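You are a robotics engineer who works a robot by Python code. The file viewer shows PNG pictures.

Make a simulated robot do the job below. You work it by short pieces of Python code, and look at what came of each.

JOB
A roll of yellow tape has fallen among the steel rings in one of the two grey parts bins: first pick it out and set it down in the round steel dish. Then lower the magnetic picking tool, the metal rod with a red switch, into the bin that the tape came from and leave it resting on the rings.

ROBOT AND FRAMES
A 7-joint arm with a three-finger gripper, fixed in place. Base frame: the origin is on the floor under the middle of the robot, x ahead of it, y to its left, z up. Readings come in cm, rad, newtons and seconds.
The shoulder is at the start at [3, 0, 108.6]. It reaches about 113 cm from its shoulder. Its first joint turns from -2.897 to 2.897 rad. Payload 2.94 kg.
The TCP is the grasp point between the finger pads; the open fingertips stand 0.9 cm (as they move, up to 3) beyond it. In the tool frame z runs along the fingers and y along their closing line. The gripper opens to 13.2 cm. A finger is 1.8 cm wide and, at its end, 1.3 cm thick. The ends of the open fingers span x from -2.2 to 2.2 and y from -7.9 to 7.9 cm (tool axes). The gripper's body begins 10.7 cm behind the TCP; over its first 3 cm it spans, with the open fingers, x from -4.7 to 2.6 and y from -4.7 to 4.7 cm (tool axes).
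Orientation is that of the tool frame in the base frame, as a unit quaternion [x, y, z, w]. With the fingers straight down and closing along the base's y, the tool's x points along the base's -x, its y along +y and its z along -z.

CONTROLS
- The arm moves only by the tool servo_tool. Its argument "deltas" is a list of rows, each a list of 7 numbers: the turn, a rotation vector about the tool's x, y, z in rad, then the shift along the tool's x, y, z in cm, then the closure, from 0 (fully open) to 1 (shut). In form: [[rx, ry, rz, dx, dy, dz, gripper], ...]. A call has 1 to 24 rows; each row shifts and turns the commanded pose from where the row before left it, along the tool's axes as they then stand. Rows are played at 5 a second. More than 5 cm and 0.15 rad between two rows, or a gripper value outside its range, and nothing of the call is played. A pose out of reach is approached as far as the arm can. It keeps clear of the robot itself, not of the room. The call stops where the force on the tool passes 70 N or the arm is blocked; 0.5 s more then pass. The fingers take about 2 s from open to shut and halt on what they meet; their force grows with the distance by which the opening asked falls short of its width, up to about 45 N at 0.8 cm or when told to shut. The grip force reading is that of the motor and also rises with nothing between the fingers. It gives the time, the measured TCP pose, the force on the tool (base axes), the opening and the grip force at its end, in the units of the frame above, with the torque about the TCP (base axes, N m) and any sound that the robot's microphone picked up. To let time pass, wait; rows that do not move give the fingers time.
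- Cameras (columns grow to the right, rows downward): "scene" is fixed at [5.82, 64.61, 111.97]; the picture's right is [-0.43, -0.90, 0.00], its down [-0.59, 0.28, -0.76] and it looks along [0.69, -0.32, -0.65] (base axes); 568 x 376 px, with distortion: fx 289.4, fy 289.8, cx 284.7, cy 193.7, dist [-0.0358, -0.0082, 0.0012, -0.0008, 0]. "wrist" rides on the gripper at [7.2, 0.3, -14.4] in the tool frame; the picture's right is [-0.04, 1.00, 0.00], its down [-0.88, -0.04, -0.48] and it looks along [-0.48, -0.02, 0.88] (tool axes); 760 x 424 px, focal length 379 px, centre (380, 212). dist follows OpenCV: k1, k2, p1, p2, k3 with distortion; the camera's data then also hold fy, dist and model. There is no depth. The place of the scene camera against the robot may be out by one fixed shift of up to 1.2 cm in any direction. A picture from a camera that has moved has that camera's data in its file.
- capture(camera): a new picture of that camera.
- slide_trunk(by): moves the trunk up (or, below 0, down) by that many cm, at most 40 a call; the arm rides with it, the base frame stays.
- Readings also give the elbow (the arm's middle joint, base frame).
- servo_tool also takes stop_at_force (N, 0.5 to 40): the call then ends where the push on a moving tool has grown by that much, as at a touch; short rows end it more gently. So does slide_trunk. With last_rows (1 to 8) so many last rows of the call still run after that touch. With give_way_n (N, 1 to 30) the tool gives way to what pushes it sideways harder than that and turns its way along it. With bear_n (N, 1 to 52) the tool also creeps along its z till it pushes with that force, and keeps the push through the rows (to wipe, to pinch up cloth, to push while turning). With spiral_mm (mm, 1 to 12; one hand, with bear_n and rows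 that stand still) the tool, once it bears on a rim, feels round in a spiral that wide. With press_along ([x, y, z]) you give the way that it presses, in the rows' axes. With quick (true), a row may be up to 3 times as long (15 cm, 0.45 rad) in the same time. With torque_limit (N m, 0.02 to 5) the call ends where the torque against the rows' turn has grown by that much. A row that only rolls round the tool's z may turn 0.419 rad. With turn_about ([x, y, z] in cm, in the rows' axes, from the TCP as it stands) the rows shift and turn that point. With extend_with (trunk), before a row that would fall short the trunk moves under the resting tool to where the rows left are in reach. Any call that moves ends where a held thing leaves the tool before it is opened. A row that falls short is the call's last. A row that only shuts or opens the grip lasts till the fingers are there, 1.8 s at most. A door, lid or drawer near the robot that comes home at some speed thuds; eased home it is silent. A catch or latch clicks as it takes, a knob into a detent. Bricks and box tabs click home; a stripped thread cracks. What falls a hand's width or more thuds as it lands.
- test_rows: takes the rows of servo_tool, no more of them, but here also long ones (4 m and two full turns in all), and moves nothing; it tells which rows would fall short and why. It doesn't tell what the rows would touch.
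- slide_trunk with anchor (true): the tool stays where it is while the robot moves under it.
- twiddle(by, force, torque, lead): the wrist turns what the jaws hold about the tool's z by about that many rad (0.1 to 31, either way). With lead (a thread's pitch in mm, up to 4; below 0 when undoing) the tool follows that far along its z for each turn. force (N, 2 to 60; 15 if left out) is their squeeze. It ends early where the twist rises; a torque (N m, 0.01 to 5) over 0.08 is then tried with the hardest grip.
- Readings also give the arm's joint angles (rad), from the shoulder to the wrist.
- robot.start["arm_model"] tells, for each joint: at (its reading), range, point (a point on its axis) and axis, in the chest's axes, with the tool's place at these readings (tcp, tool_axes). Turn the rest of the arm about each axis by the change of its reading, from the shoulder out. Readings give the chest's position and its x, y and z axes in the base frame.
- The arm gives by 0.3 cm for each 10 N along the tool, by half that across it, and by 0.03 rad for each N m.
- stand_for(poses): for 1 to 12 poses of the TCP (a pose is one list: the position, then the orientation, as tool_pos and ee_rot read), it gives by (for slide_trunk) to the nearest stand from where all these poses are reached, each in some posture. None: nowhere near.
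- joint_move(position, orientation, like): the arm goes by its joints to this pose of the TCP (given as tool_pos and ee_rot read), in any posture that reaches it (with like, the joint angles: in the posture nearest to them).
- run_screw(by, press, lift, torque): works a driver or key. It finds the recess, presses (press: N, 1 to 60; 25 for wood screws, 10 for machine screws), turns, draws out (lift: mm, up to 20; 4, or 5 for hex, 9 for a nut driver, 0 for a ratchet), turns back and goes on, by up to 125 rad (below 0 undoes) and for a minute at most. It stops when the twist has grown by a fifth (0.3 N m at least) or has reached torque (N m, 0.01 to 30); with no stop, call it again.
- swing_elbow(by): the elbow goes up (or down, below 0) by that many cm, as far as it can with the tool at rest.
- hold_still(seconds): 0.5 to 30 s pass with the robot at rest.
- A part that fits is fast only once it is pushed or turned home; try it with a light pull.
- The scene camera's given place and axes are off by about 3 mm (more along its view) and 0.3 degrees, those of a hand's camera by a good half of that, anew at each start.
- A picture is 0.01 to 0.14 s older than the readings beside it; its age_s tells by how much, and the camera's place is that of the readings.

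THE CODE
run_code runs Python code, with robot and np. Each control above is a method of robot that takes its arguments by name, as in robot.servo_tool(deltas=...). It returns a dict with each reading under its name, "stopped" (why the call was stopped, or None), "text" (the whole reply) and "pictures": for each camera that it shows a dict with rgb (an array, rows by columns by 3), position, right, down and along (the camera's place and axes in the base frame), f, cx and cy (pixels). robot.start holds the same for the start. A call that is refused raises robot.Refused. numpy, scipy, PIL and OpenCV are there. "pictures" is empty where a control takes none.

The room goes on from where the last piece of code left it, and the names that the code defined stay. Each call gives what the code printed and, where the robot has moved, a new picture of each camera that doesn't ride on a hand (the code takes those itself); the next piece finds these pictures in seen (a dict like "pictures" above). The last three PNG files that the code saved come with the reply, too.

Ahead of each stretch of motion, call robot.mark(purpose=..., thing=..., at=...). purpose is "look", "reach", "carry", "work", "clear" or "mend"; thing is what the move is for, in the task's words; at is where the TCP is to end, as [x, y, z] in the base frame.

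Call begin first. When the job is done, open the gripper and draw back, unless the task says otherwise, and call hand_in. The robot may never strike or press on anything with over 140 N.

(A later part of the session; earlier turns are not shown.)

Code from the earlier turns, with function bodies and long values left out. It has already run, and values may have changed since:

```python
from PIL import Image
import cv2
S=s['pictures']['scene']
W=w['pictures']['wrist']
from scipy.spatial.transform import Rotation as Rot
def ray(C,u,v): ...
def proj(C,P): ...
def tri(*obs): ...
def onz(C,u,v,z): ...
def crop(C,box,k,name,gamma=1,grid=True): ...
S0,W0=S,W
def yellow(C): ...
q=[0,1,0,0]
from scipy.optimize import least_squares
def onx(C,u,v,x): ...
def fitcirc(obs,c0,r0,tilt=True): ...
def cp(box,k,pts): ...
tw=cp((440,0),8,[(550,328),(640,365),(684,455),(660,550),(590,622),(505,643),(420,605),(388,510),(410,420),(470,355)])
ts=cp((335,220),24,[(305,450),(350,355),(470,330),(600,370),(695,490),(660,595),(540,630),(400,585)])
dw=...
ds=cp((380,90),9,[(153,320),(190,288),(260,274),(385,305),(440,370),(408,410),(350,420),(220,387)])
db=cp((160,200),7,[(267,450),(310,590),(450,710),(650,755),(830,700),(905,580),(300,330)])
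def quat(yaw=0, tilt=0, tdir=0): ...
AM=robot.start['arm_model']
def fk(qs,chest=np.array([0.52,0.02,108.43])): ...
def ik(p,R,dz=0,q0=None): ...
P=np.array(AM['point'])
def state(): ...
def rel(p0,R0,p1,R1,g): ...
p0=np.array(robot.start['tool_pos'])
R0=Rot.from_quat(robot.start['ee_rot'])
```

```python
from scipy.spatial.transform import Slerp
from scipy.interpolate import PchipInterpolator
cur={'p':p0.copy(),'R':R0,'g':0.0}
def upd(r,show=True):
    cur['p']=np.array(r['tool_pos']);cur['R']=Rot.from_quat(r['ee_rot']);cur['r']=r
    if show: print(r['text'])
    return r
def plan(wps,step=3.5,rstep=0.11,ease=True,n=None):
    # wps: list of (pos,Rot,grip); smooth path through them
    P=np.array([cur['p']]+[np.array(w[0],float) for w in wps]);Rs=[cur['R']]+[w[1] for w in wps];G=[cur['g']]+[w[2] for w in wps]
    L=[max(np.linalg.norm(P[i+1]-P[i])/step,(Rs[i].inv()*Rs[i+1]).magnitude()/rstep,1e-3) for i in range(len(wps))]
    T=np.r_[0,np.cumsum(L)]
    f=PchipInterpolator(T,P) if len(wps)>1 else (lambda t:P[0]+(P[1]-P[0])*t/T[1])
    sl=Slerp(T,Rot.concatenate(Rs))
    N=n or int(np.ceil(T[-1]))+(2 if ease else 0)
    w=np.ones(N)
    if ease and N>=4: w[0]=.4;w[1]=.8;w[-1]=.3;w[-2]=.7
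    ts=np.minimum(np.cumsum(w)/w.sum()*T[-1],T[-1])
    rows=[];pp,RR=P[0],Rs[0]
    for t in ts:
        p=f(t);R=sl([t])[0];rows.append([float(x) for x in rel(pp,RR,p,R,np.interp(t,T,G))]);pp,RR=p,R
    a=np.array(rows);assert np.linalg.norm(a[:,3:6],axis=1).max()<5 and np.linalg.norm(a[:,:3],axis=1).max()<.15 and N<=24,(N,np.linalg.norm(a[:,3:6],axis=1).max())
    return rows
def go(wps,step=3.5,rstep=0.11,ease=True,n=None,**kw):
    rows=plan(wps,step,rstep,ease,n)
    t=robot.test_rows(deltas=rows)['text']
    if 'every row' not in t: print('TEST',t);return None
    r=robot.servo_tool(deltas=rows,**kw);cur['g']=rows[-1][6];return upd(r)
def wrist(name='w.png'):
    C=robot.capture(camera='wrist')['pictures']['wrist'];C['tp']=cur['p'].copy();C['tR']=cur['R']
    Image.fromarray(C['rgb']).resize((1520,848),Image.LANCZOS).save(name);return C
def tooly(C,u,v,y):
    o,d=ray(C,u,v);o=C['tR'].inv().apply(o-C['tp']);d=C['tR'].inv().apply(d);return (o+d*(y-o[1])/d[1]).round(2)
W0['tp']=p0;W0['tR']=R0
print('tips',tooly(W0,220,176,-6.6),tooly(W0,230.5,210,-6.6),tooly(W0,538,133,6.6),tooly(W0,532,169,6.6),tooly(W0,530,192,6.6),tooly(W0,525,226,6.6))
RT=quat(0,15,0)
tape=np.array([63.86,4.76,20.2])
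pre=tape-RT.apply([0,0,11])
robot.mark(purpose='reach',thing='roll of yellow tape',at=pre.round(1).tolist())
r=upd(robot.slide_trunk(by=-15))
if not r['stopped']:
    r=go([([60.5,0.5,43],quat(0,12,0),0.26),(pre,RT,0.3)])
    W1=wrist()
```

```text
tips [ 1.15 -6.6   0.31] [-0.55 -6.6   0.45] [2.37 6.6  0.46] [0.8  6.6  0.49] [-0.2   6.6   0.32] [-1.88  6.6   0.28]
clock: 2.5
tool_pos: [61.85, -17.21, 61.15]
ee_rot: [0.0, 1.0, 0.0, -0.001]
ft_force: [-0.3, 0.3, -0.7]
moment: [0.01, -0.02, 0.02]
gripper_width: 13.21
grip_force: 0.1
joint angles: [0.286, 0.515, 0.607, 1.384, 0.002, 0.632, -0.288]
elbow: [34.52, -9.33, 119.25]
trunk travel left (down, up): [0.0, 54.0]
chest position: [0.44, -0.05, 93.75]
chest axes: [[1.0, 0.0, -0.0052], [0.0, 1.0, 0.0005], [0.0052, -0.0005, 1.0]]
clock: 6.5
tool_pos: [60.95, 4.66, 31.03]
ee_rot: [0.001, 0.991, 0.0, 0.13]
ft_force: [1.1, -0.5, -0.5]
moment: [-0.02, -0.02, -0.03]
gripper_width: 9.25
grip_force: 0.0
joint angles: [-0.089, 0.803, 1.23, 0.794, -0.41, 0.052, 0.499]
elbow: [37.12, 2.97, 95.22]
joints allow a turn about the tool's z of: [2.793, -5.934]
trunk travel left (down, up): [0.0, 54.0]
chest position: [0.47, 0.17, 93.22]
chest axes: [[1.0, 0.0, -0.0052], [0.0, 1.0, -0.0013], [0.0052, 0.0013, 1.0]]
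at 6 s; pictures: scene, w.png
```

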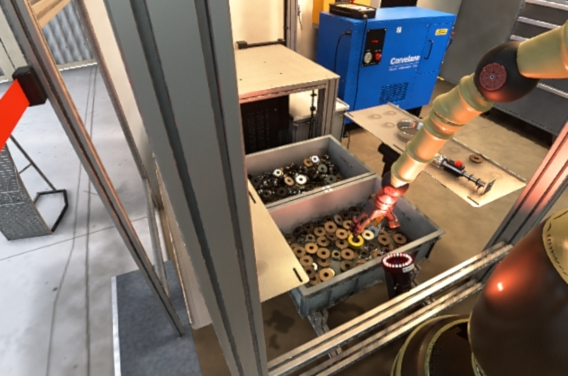

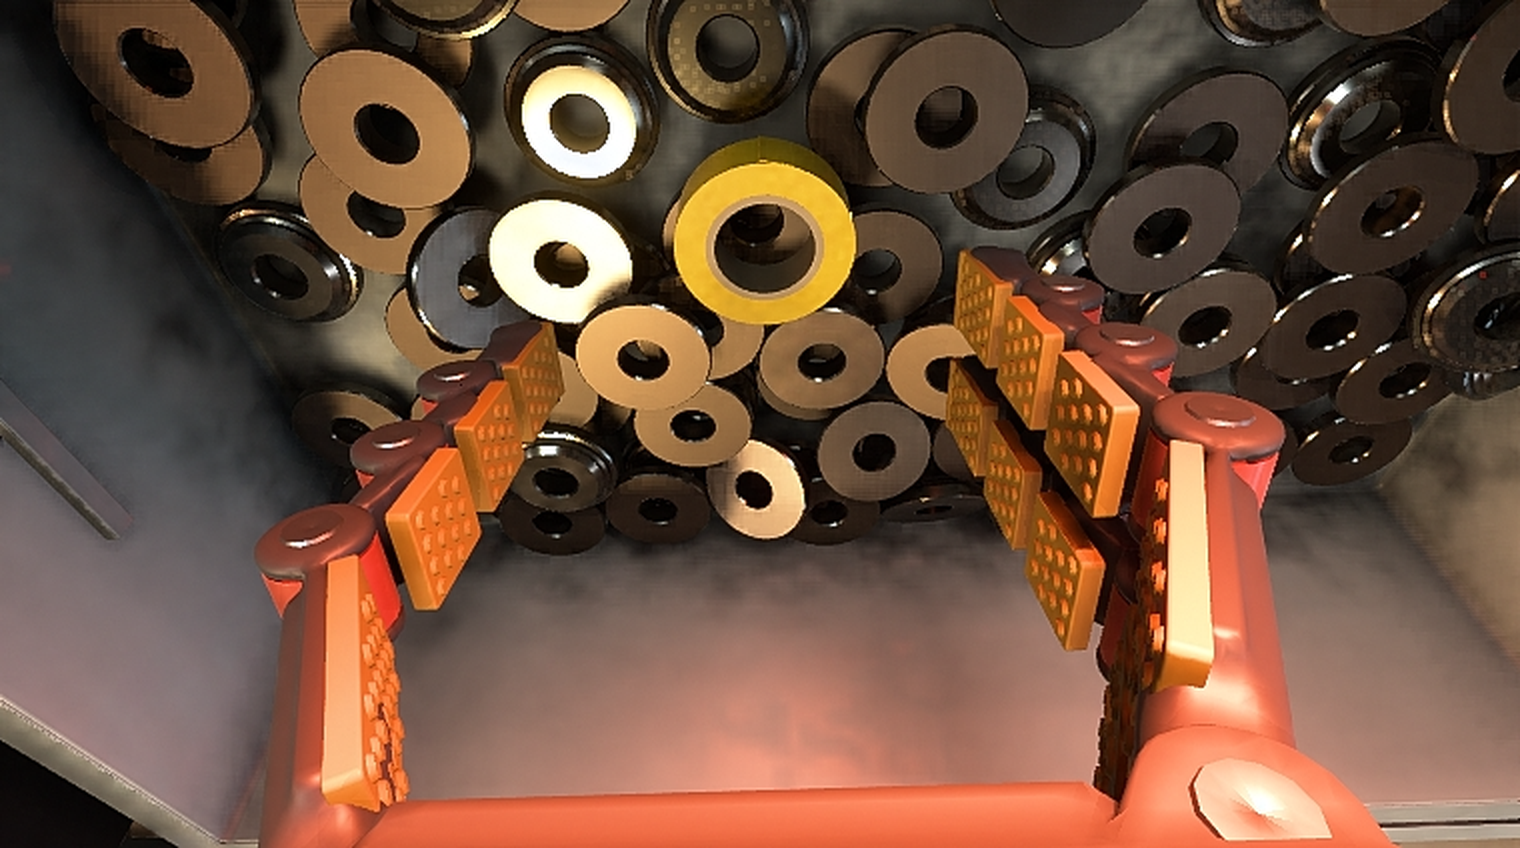

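```python
crop(W1,(300,50,460,190),8,'a.png')
crop(W1,(200,110,560,280),4,'b.png')
for n,a,b in [('white',(460,69.3),(280.5,130)),('b',(474.5,91),(321.5,178.5)),('a',(510.5,96.3),(411,179.5)),('low',(523,74),(439,133.5)),('up',(540,36.7),(473,57.5)),('tape',(506.3,60.2),(382,122))]:
    print(n,tri((W0,*a),(W1,*b)))
```

```text
white (array([65.16, -2.73, 17.55]), [0.01, 0.01])
b (array([68.9 , -0.08, 18.89]), [0.07, 0.07])
a (array([70.46,  7.16, 17.51]), [0.14, 0.14])
low (array([66.76,  9.42, 16.34]), [0.18, 0.18])
up (array([60.47, 11.27, 17.1 ]), [0.14, 0.14])
tape (array([63.78,  4.99, 19.39]), [0.06, 0.06])
at 6 s; pictures: a.png, b.png
```

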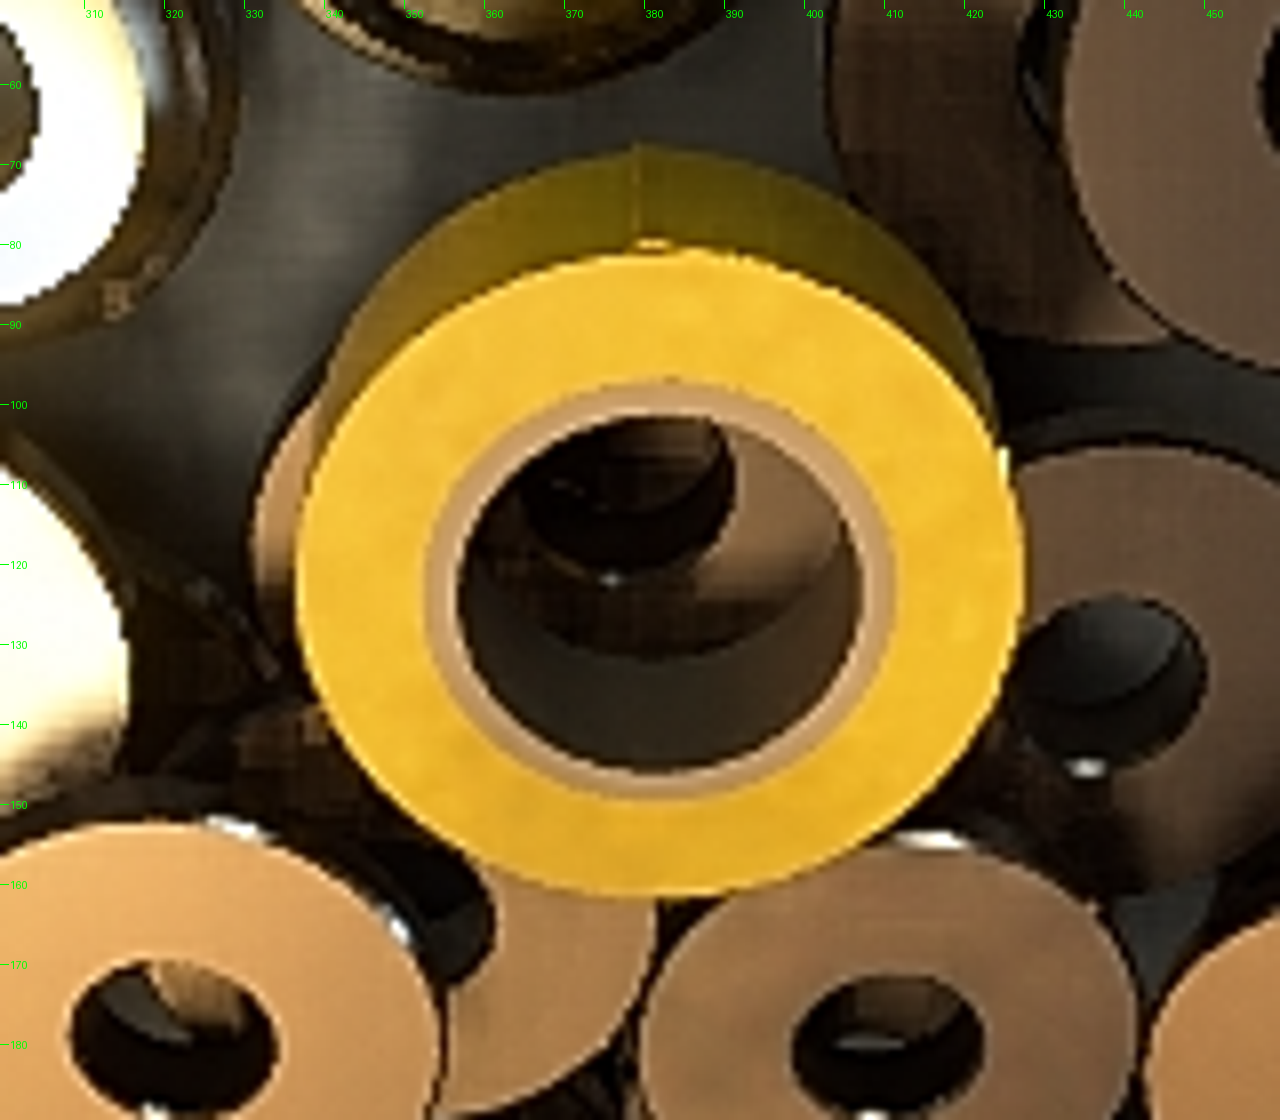

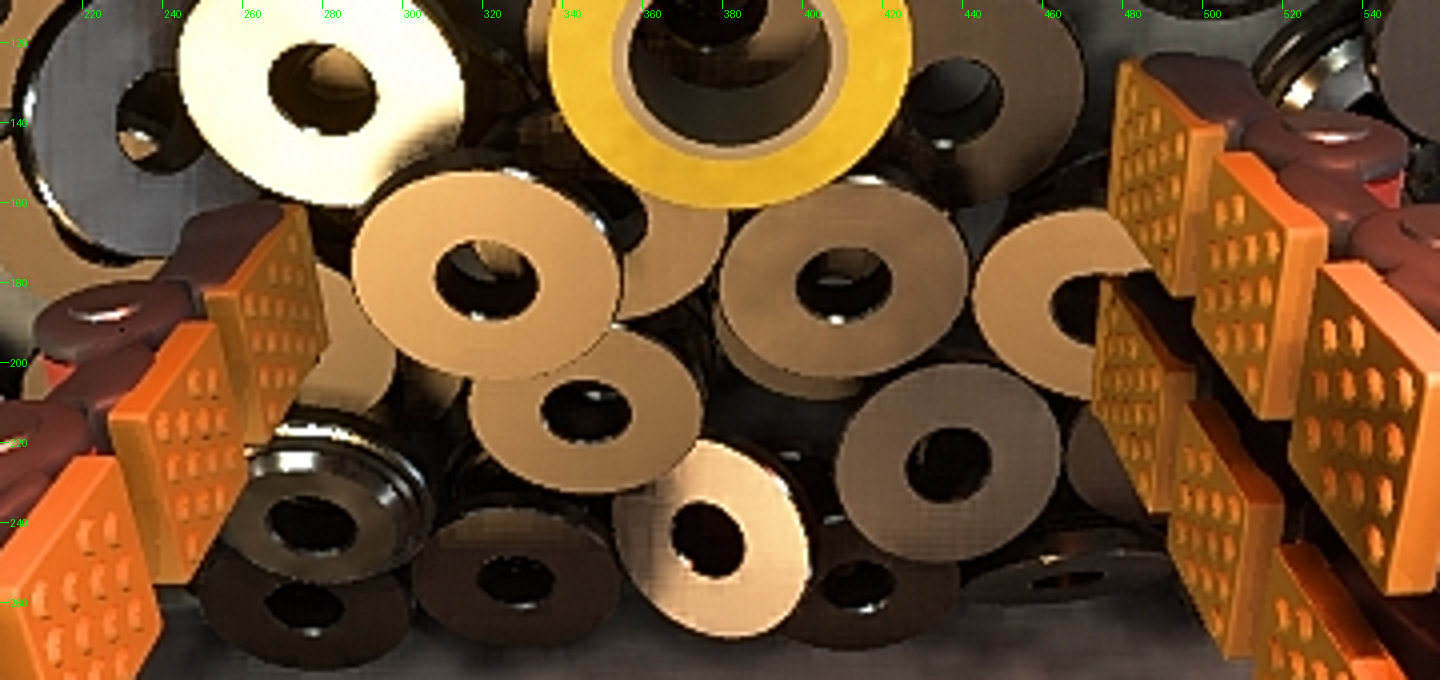

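```python
t1=cp((300,50),8,[(296,575),(330,445),(450,310),(640,250),(850,305),(985,435),(1025,570),(985,725),(860,850),(660,898),(460,850),(335,720)])
print(fitcirc([(W0,tw),(W1,t1)],(64,4.7,20),3))
b1=cp((300,50),8,[(335,350),(440,215),(640,146),(850,200),(975,350)])
for z in (17.3,17.5,17.7,17.9): print(z,[round(np.linalg.norm(onz(W1,*p,z)[:2]-[63.75,5.0]),2) for p in b1])
print('tips',tooly(W1,275.5,161.5,-4.62),tooly(W1,281.5,194,-4.62),tooly(W1,479,125.5,4.62),tooly(W1,477,160,4.62),tooly(W1,474.5,179,4.62),tooly(W1,472.5,208,4.62))
print('pad base',tooly(W1,255,182,-4.62),tooly(W1,498,141,4.62))
```

```text
(array([ 6.386e+01,  4.940e+00,  1.961e+01,  3.170e+00, -2.000e-02,
       -7.000e-02]), np.float64(0.076))
17.3 [np.float64(3.03), np.float64(2.95), np.float64(2.9), np.float64(2.96), np.float64(3.08)]
17.5 [np.float64(3.05), np.float64(3.02), np.float64(2.99), np.float64(3.03), np.float64(3.1)]
17.7 [np.float64(3.08), np.float64(3.08), np.float64(3.07), np.float64(3.08), np.float64(3.1)]
17.9 [np.float64(3.11), np.float64(3.14), np.float64(3.15), np.float64(3.15), np.float64(3.12)]
tips [ 1.19 -4.62  2.36] [-0.49 -4.62  2.36] [2.58 4.62 1.97] [1.05 4.62 1.83] [0.05 4.62 2.  ] [-1.45  4.62  1.93]
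pad base [ 1.52 -4.62 -0.73] [ 2.82  4.62 -0.92]
at 6 s; pictures: none, as the robot has not moved
```

```python
gp=np.array([63.4,4.9,20.9])
robot.mark(purpose='reach',thing='roll of yellow tape',at=gp.tolist())
r=go([(gp-RT.apply([0,0,2.2]),RT,0.36)],step=2.5)
r=go([(gp,RT,0.36)],step=0.6,ease=False,stop_at_force=6)
W2=wrist('w2.png')
if not r['stopped']:
    r=upd(robot.servo_tool(deltas=[[0,0,0,0,0,0,0.57]]));cur['g']=0.57
    W3=wrist()
```

```text
clock: 8.1
tool_pos: [62.71, 4.99, 22.93]
ee_rot: [-0.002, 0.991, -0.001, 0.131]
ft_force: [0.3, -0.1, 0.7]
moment: [0.01, -0.01, 0.01]
gripper_width: 8.48
grip_force: 0.1
joint angles: [-0.096, 1.098, 1.105, 0.609, -0.4, 0.068, 0.489]
elbow: [38.33, 3.46, 87.22]
joints allow a turn about the tool's z of: [2.793, -5.934]
trunk travel left (down, up): [0.0, 54.0]
chest position: [0.5, 0.18, 93.23]
chest axes: [[1.0, 0.0, -0.0056], [0.0, 1.0, -0.0014], [0.0056, 0.0014, 1.0]]
clock: 9.7
tool_pos: [63.29, 4.93, 21.15]
ee_rot: [-0.002, 0.991, 0.0, 0.131]
ft_force: [0.7, -0.1, 3.5]
moment: [0.13, 0.08, 0.05]
gripper_width: 8.49
grip_force: 0.1
joint angles: [-0.093, 1.185, 1.018, 0.616, -0.372, 0.061, 0.457]
elbow: [39.12, 3.11, 85.34]
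joints allow a turn about the tool's z of: [2.793, -5.934]
trunk travel left (down, up): [0.2, 54.2]
chest position: [0.48, 0.17, 93.23]
chest axes: [[1.0, 0.0, -0.0053], [0.0, 1.0, -0.0013], [0.0053, 0.0013, 1.0]]
stopped in row 4: the force on the tool changed by as much as was asked; the commanded pose now lies on the row's line, as far along as the tool got
at 10 s; pictures: scene, w2.png
```

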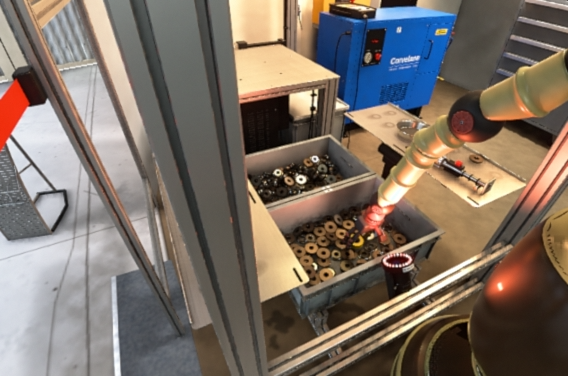

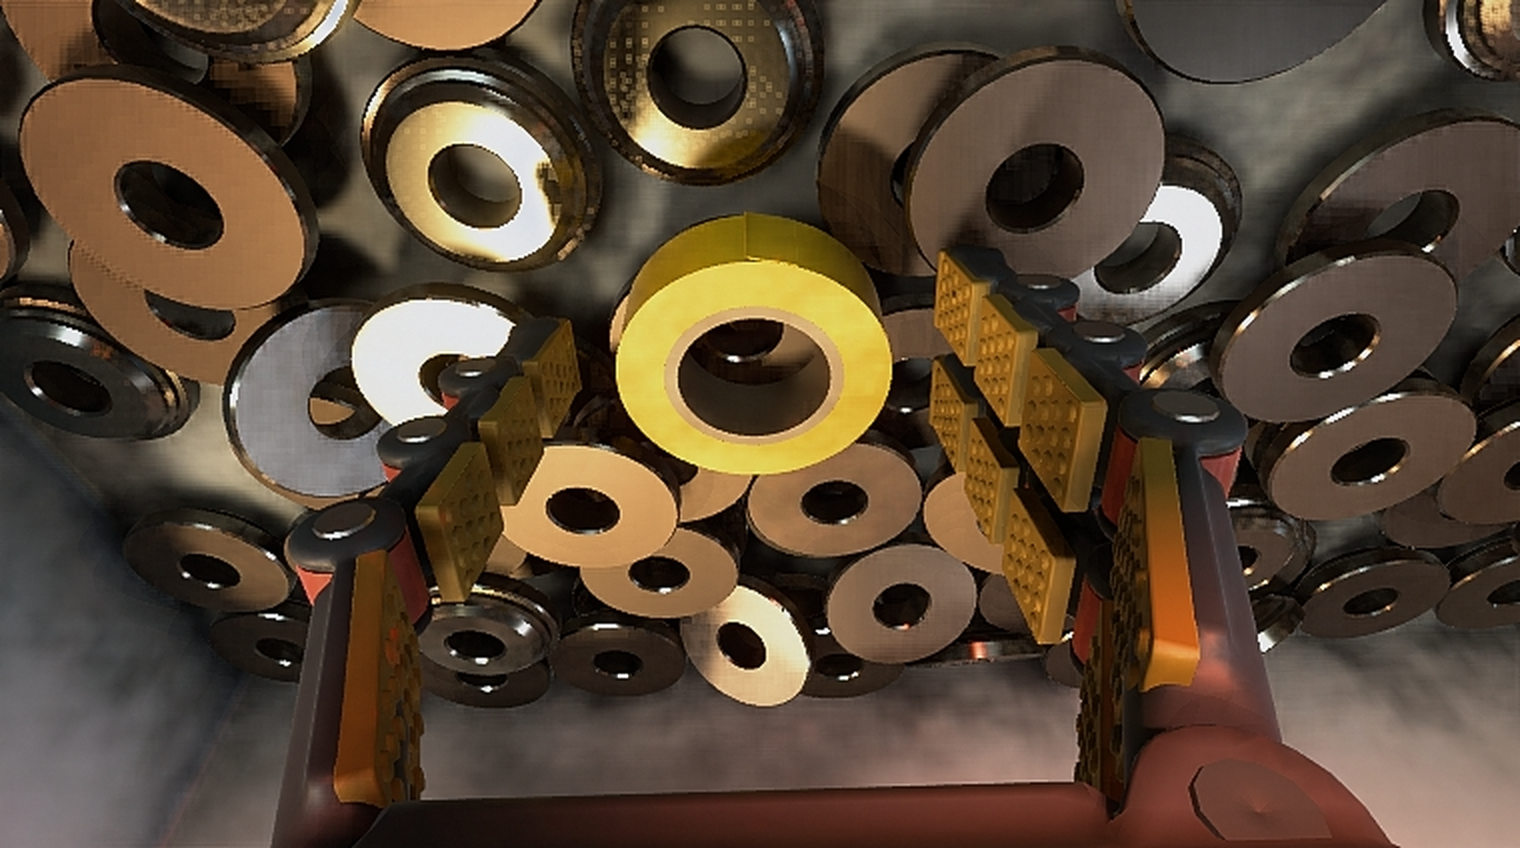

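```python
r=upd(robot.servo_tool(deltas=[[0,0,0,0,0,-0.15,0.42],[0,0,0,0,0,0,0.57]]));cur['g']=0.57
W3=wrist()
```

```text
clock: 11.2
tool_pos: [63.33, 5.01, 21.55]
ee_rot: [0.001, 0.991, 0.005, 0.133]
ft_force: [-1.2, -0.2, 8.6]
moment: [0.27, 0.13, -0.03]
gripper_width: 6.13
grip_force: 17.0
joint angles: [-0.089, 1.189, 0.976, 0.672, -0.344, 0.038, 0.433]
elbow: [39.82, 3.51, 85.74]
joints allow a turn about the tool's z of: [2.793, -5.934]
trunk travel left (down, up): [0.2, 54.2]
chest position: [0.4, 0.01, 93.39]
chest axes: [[1.0, -0.0001, -0.0046], [0.0001, 1.0, -0.0012], [0.0046, 0.0012, 1.0]]
at 11 s; pictures: scene, w.png
```

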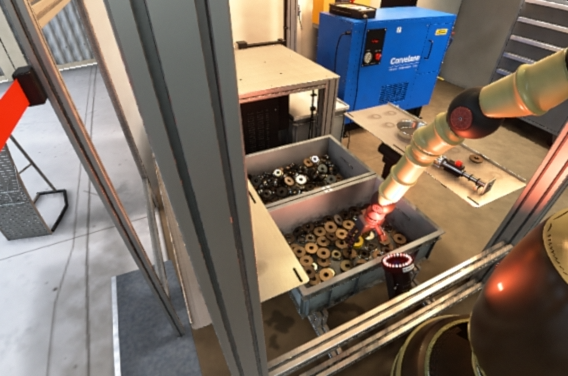

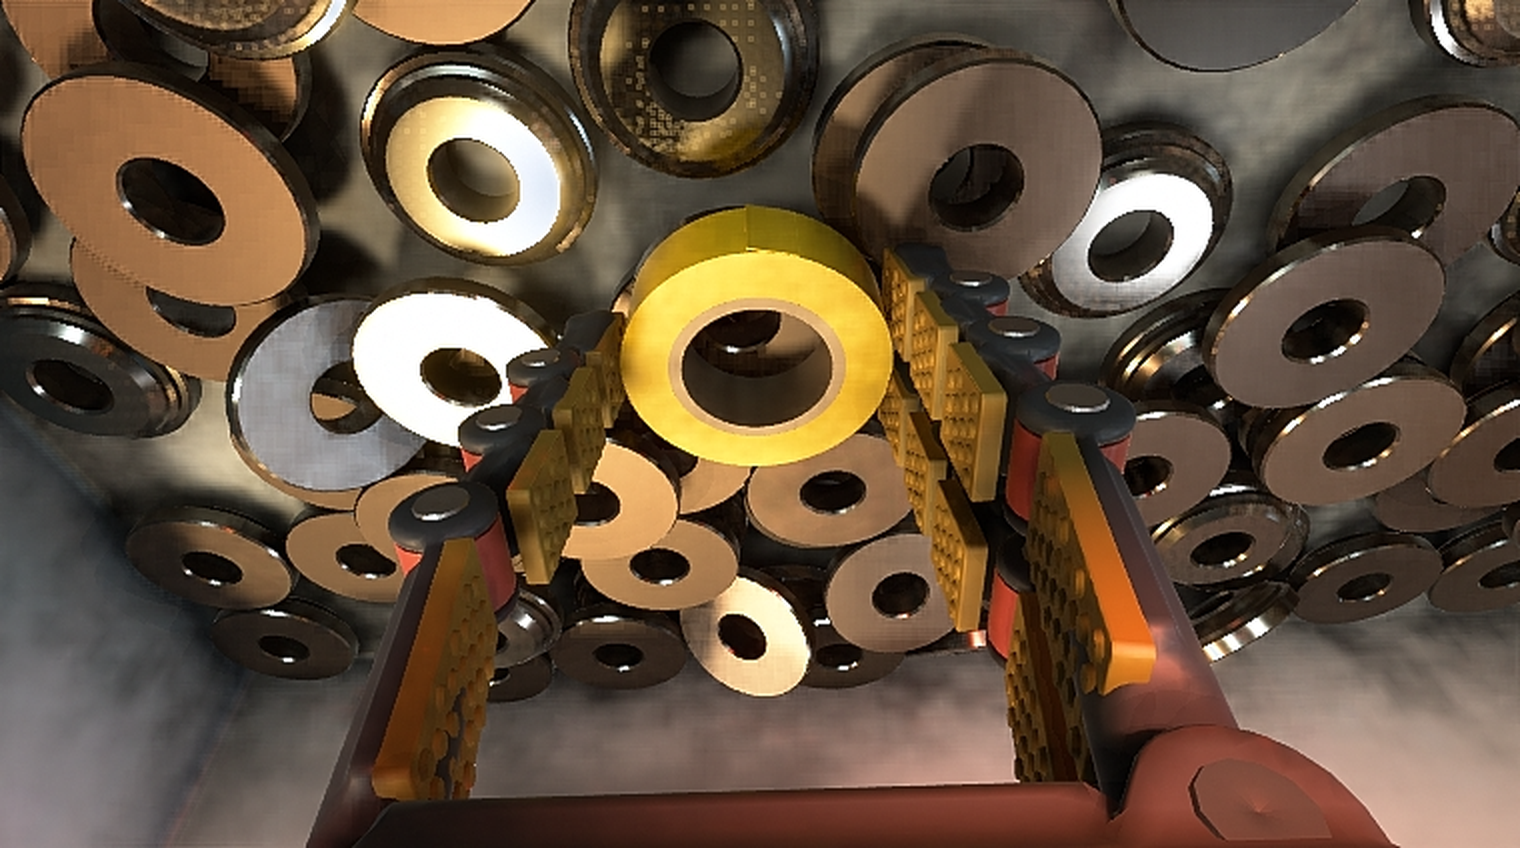

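```python
tape_in_tool=cur['R'].inv().apply(np.array([63.85,4.95,17.75])-cur['p']);print(tape_in_tool)
RD=quat(-23,15,-23)
above=np.array([84.6,-36.2,58])
robot.mark(purpose='carry',thing='roll of yellow tape',at=[85,-36.4,50.6])
g=0.57
r=go([([63.0,4.6,35],RT,g),([68,-7,53],quat(-8,15,-8),g),([76,-22,59.5],quat(-16,15,-16),g),(above,RD,g)],step=3.6)
W4=wrist()
```

```text
[ 0.50007177 -0.09833446  3.80187566]
clock: 16.2
tool_pos: [84.81, -35.96, 57.88]
ee_rot: [0.197, 0.972, -0.032, 0.126]
ft_force: [-1.4, 0.2, -0.5]
moment: [0.01, 0.01, 0.02]
gripper_width: 6.13
grip_force: 16.7
joint angles: [0.414, 1.166, 0.353, 0.515, -0.007, 0.841, -0.007]
elbow: [42.42, -17.5, 98.88]
joints allow a turn about the tool's z of: [2.967, -2.967]
trunk travel left (down, up): [0.2, 54.2]
chest position: [0.63, -0.2, 93.3]
chest axes: [[1.0, 0.0, -0.0068], [0.0, 1.0, 0.0018], [0.0068, -0.0018, 1.0]]
at 16 s; pictures: scene, w.png
```

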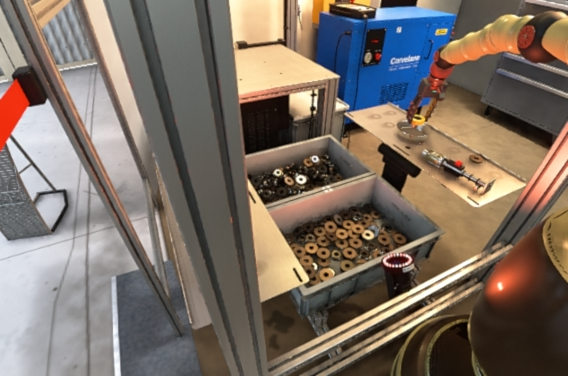

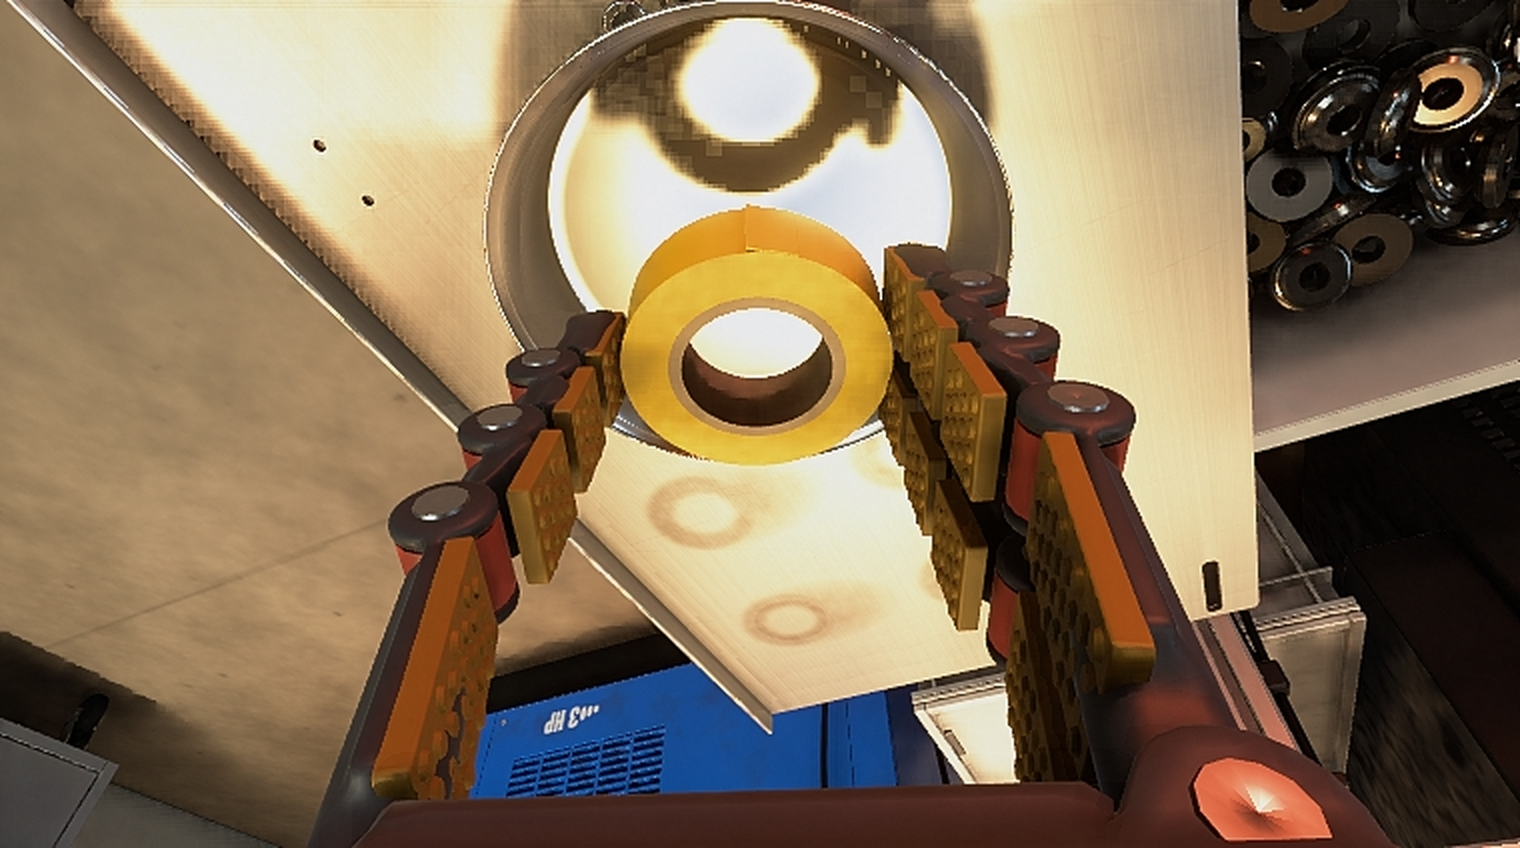

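```python
d4=cp((0,0),2,[(485,240),(500,150),(560,65),(650,15),(745,0),(850,20),(940,75),(995,155),(1012,225),(510,335),(620,440),(870,437)])
print('rim',fitcirc([(W0,dw),(W4,d4)],(86,-37,51),7,False))
f4=cp((0,0),2,[(548,205),(560,140),(590,92),(565,275),(595,308),(952,200),(935,135),(905,88)])
print('floor',fitcirc([(W0,db),(W4,f4)],(86,-37,47),6,False))
print('stain',tri((W0,208.5,333.5),(W4,350,256)),tri((W0,224,377.5),(W4,393,310)))
print(tri((W0,352,390),(W4,605.5,281.5)))
```

```text
rim (array([ 85.78, -36.9 ,  51.42,   7.38,   0.  ,   0.  ]), np.float64(0.061))
floor (array([ 85.59, -36.72,  49.06,   6.11,   0.  ,   0.  ]), np.float64(0.135))
stain (array([ 93.04, -42.24,  52.44]), [0.06, 0.06]) (array([109.77, -46.29,  46.25]), [0.13, 0.13])
(array([113.01, -24.33,  47.07]), [0.06, 0.06])
at 16 s; pictures: none, as the robot has not moved
```

```python
robot.mark(purpose='carry',thing='roll of yellow tape',at=[85,-36.5,50.8])
r=go([([84.9,-36.5,53.2],RD,g)],step=2.0)
r=go([([84.9,-36.5,50.0],RD,g)],step=0.35,ease=False,stop_at_force=3.5)
W5=wrist()
```

```text
clock: 18.4
tool_pos: [84.92, -36.43, 53.24]
ee_rot: [0.198, 0.971, -0.027, 0.129]
ft_force: [0.5, 0.0, -0.2]
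moment: [0.0, 0.01, 0.0]
gripper_width: 6.13
grip_force: 17.3
joint angles: [0.421, 1.267, 0.325, 0.466, 0.007, 0.812, -0.023]
elbow: [42.79, -17.82, 95.6]
joints allow a turn about the tool's z of: [2.967, -2.967]
trunk travel left (down, up): [0.2, 54.2]
chest position: [0.64, -0.21, 93.29]
chest axes: [[1.0, 0.0, -0.0069], [0.0, 1.0, 0.0019], [0.0069, -0.0019, 1.0]]
clock: 20.5
tool_pos: [84.89, -36.42, 51.7]
ee_rot: [0.197, 0.972, -0.021, 0.128]
ft_force: [-0.4, 0.5, 4.2]
moment: [0.18, 0.02, 0.06]
gripper_width: 6.13
grip_force: 17.0
joint angles: [0.424, 1.319, 0.297, 0.44, 0.023, 0.82, -0.035]
elbow: [43.0, -17.87, 93.96]
joints allow a turn about the tool's z of: [2.967, -2.967]
trunk travel left (down, up): [0.2, 54.2]
chest position: [0.59, -0.19, 93.3]
chest axes: [[1.0, 0.0, -0.0063], [0.0, 1.0, 0.0017], [0.0063, -0.0017, 1.0]]
stopped in row 8: the force on the tool changed by as much as was asked; the commanded pose now lies on the row's line, as far along as the tool got
at 20 s; pictures: scene, w.png
```

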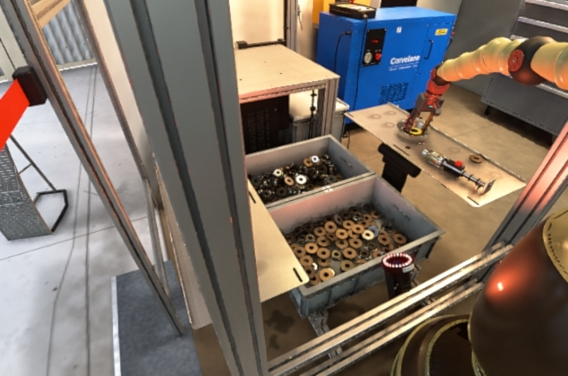

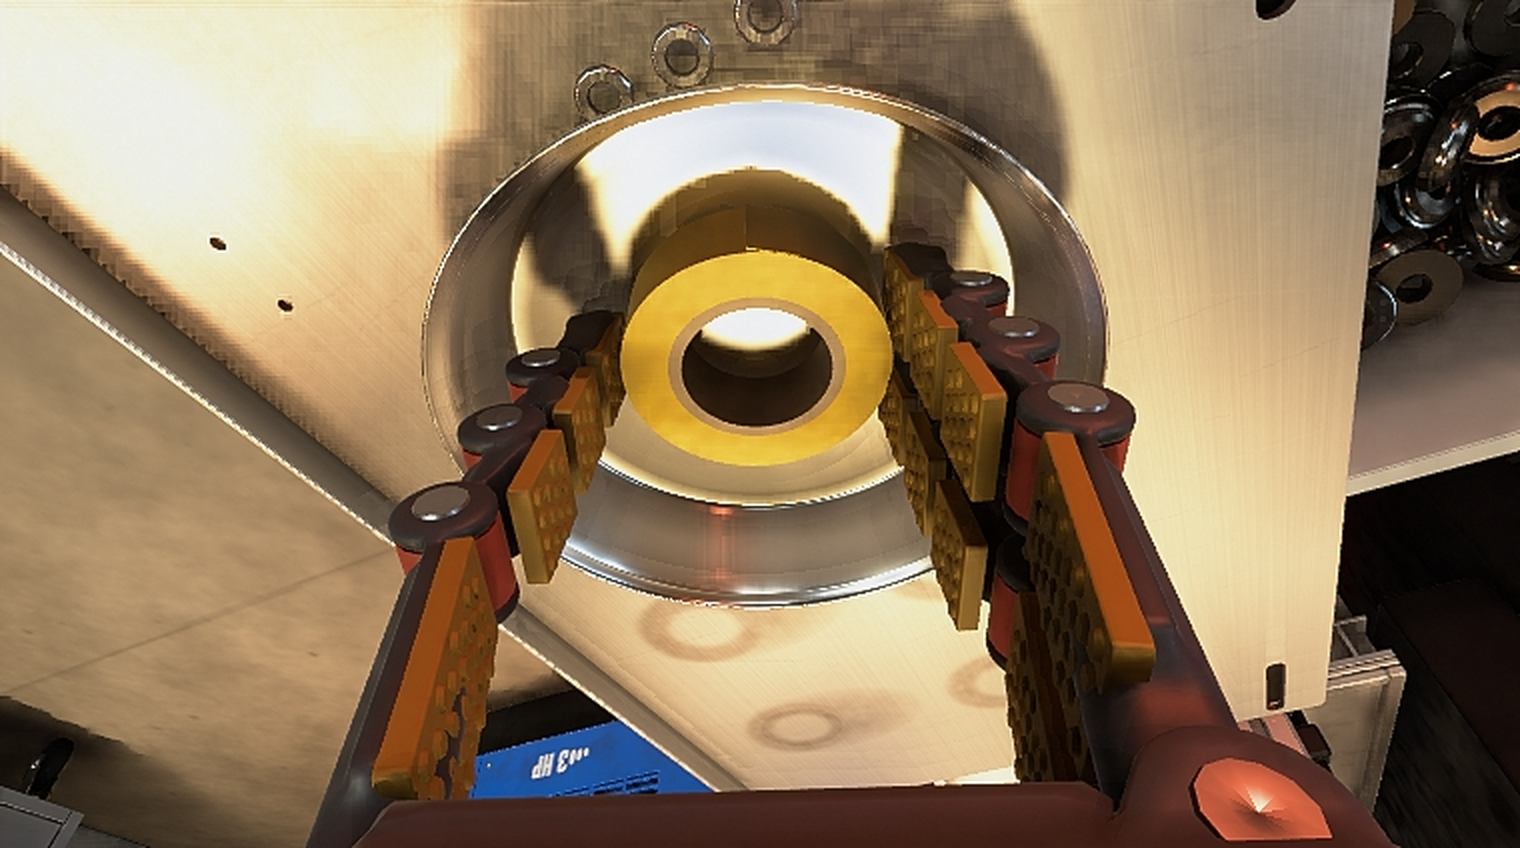

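```python
ims=[robot.capture(camera='scene')['pictures']['scene'] for i in range(6)]
Sa=dict(ims[0]);Sa['rgb']=np.mean([i['rgb'] for i in ims],0).astype(np.uint8)
crop(Sa,(415,140,505,205),16,'a.png',gamma=.8)
print('head end',tri((S0,423.5,151.5),(W0,283,171)))
print('label',tri((S0,435,153),(W0,268,137)))
print('housing OFF end',tri((S0,463,167),(W0,228,14.5)),'ON end',tri((S0,449,161),(W0,250,87.5)))
for z in (48.5,49.2,50,51.5):
    print(z,'rod end',onz(S0,484,185,z),'plate c',onz(S0,488.5,186,z),'rod',onz(S0,470,177,z),onz(S0,445,163,z),'| W head',onz(W0,283,168,z),'W rod',onz(W0,236,5,z))
print('plate corners',onz(S0,481,194.5,47.1),onz(S0,491,187,47.1),onz(S0,495,179,52),onz(S0,485,186,52))
print('bracket',[onz(W0,*p,51) for p in [(242,102),(273,97),(262,162),(291,157)]])
def ortho(C,z,xr,yr,k=20):
    xs=np.arange(xr[0],xr[1],1/k);ys=np.arange(yr[0],yr[1],1/k)
    X,Y=np.meshgrid(xs,ys,indexing='ij')
    uv=proj(C,np.c_[X.ravel(),Y.ravel(),np.full(X.size,z)]).reshape(*X.shape,2).astype(np.float32)
    a=cv2.remap(C['rgb'],uv[...,0],uv[...,1],cv2.INTER_CUBIC)
    a=(255*(a/255.)**.75).astype(np.uint8)
    for x in range(int(np.ceil(xr[0]/5)*5),int(xr[1]),5):
        cv2.putText(a,str(x),(0,int((x-xr[0])*k)+4),0,.5,(0,255,0));cv2.line(a,(22,int((x-xr[0])*k)),(34,int((x-xr[0])*k)),(0,255,0))
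    for y in range(int(np.ceil(yr[0]/5)*5),int(yr[1]),5):
        cv2.putText(a,str(y),(int((y-yr[0])*k)-8,12),0,.5,(0,255,0));cv2.line(a,(int((y-yr[0])*k),15),(int((y-yr[0])*k),27),(0,255,0))
    return a
Image.fromarray(ortho(W0,17.3,(46,86),(-20,42),22)).save('b.png')
Image.fromarray(ortho(W1,17.3,(46,86),(-20,42),22)).save('c.png')
```

```text
head end (array([ 71.16, -28.74,  49.44]), [0.33, 0.33])
label (array([ 66.38, -29.1 ,  51.49]), [0.28, 0.28])
housing OFF end (array([ 54.72, -30.43,  52.07]), [0.19, 0.19]) ON end (array([ 60.99, -30.36,  50.91]), [0.17, 0.17])
48.5 rod end [ 46.74 -33.51  48.5 ] plate c [ 45.64 -34.53  48.5 ] rod [ 52.19 -32.89  48.5 ] [ 62.7  -31.59  48.5 ] | W head [ 70.84 -29.09  48.5 ] W rod [ 53.78 -30.84  48.5 ]
49.2 rod end [ 46.28 -32.43  49.2 ] plate c [ 45.2  -33.43  49.2 ] rod [ 51.68 -31.81  49.2 ] [ 62.08 -30.53  49.2 ] | W head [ 70.57 -28.89  49.2 ] W rod [ 53.79 -30.61  49.2 ]
50 rod end [ 45.77 -31.19  50.  ] plate c [ 44.7  -32.18  50.  ] rod [ 51.1  -30.59  50.  ] [ 61.36 -29.32  50.  ] | W head [ 70.26 -28.66  50.  ] W rod [ 53.81 -30.35  50.  ]
51.5 rod end [ 44.8  -28.87  51.5 ] plate c [ 43.76 -29.84  51.5 ] rod [ 50.   -28.28  51.5 ] [ 60.01 -27.04  51.5 ] | W head [ 69.68 -28.22  51.5 ] W rod [ 53.84 -29.85  51.5 ]
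plate corners [ 44.52 -29.84  47.1 ] [ 45.73 -37.05  47.1 ] [ 45.02 -34.79  52.  ] [ 43.97 -27.93  52.  ]
bracket [array([ 62.5 , -31.36,  51.  ]), array([ 62.14, -28.1 ,  51.  ]), array([ 69.06, -30.57,  51.  ]), array([ 68.63, -27.27,  51.  ])]
at 20 s; pictures: a.png, b.png, c.png
```

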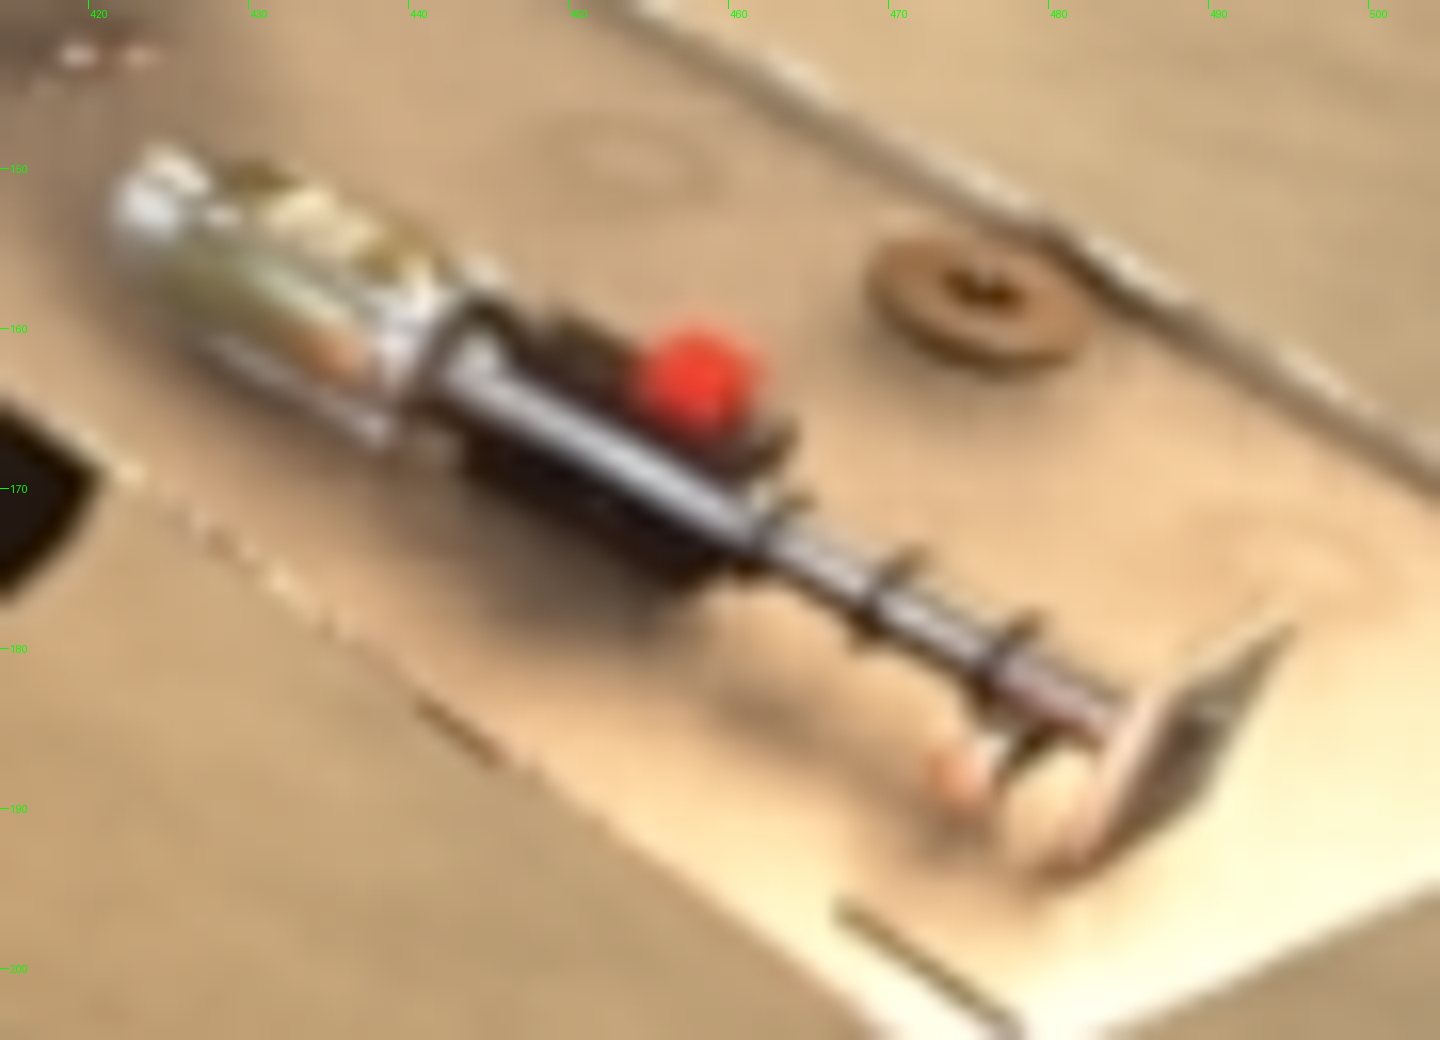

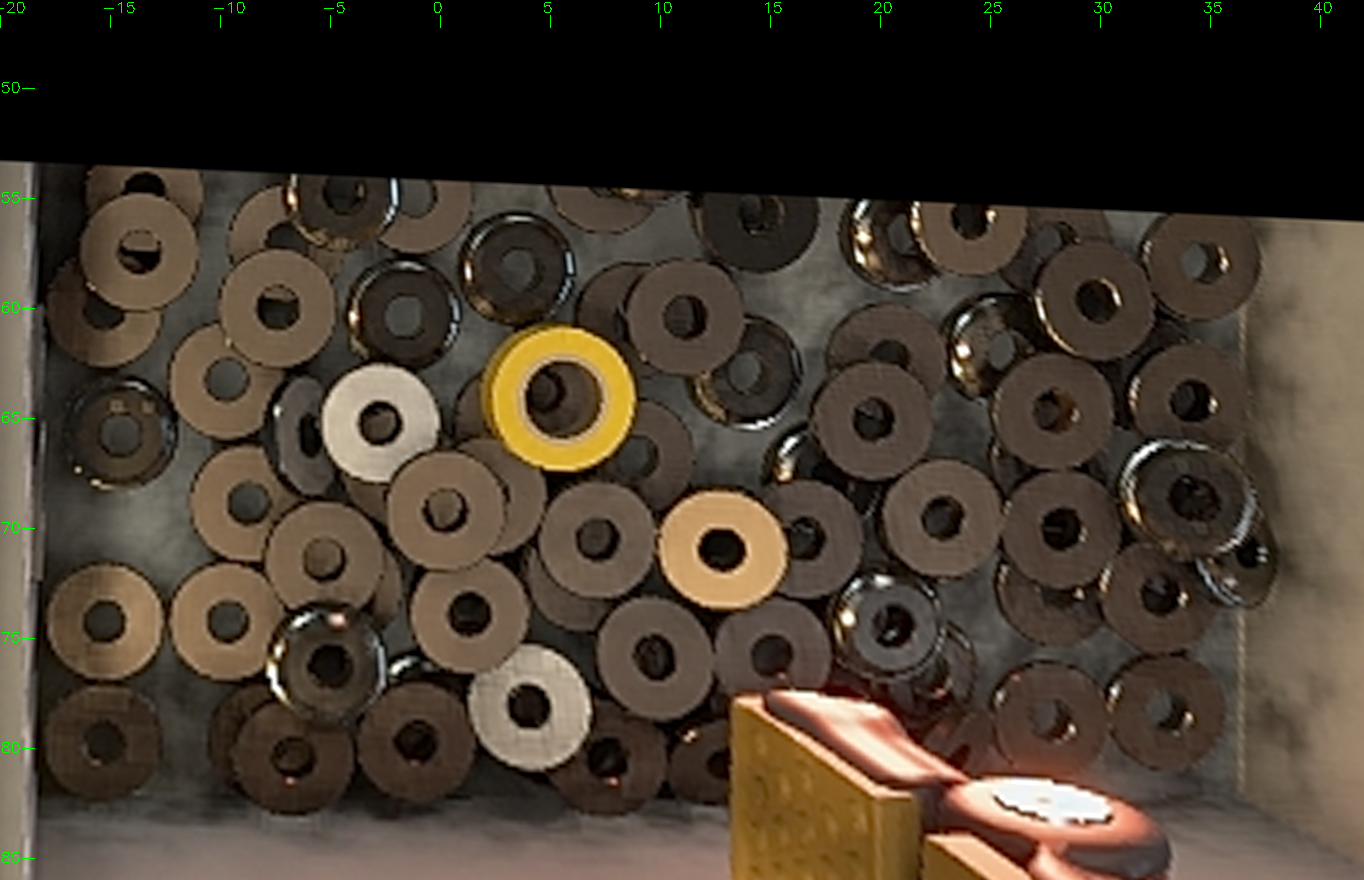

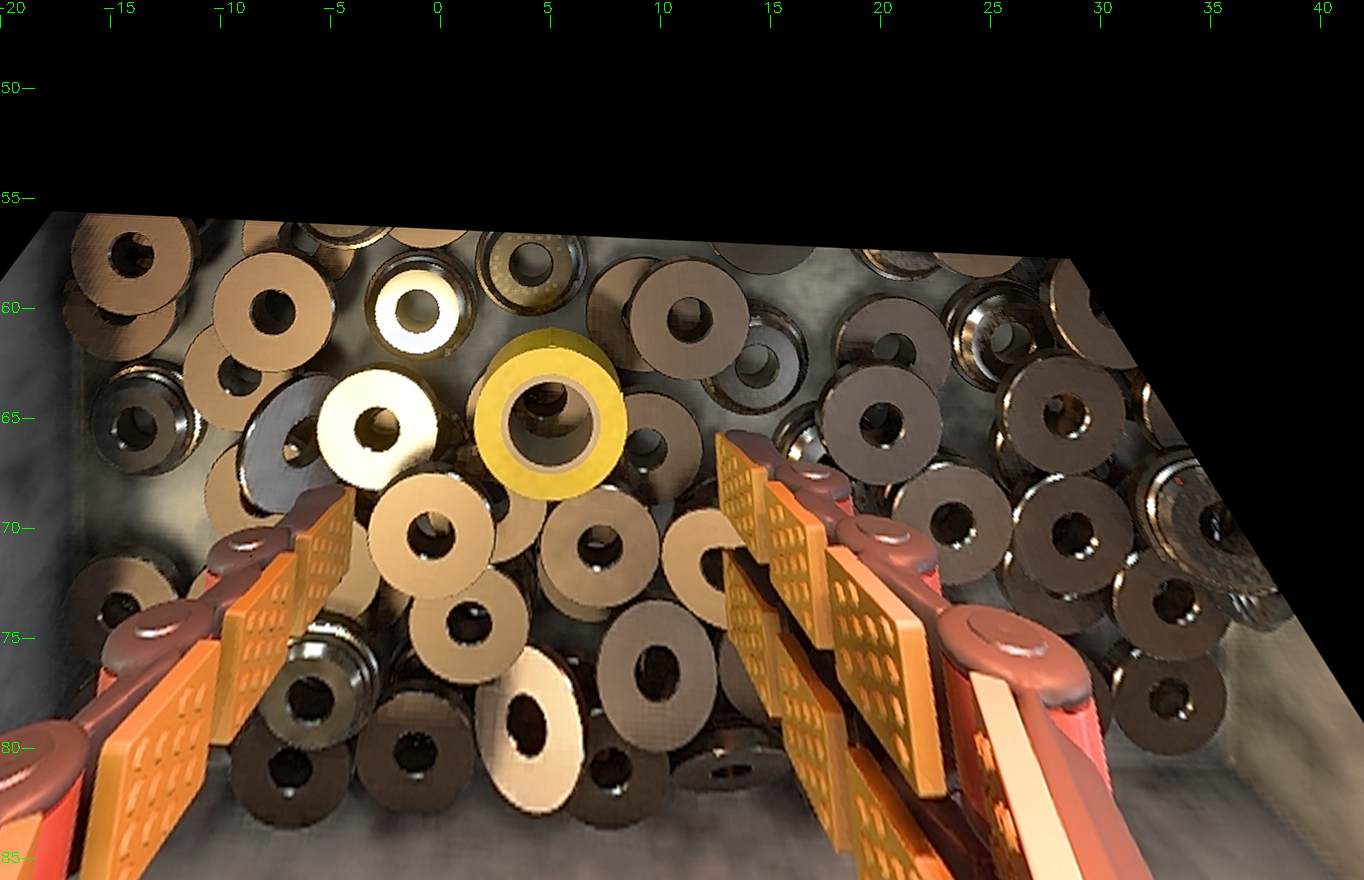

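```python
robot.mark(purpose='clear',thing='roll of yellow tape',at=[83.8,-36,58.5])
r=upd(robot.servo_tool(deltas=[[0,0,0,0,0,0,0.42]]),False);cur['g']=0.42
print(r['gripper_width'],r['ft_force'])
RM=quat(6,0,0)
robot.mark(purpose='reach',thing='magnetic picking tool',at=[63.5,-29.6,61])
r=go([([83.9,-36.1,57.5],RD,0.42),([76,-33.5,62.5],quat(-10,8,-20),0.42),([63.5,-29.6,61],RM,0.42)],step=3.0)
W6=wrist()
```

```text
7.66 [-0.8, -1.1, 1.4]
clock: 24.7
tool_pos: [63.53, -29.56, 60.83]
ee_rot: [-0.052, 0.999, -0.001, 0.001]
ft_force: [-0.2, -0.3, -0.4]
moment: [-0.01, 0.02, -0.02]
gripper_width: 7.66
grip_force: 0.1
joint angles: [0.457, 0.59, 0.67, 1.11, 0.003, 0.761, -0.564]
elbow: [34.37, -15.71, 114.93]
joints allow a turn about the tool's z of: [3.491, -2.443]
trunk travel left (down, up): [0.2, 54.2]
chest position: [0.44, -0.13, 93.31]
chest axes: [[1.0, 0.0, -0.0055], [0.0, 1.0, 0.0015], [0.0055, -0.0015, 1.0]]
at 25 s; pictures: scene, w.png
```

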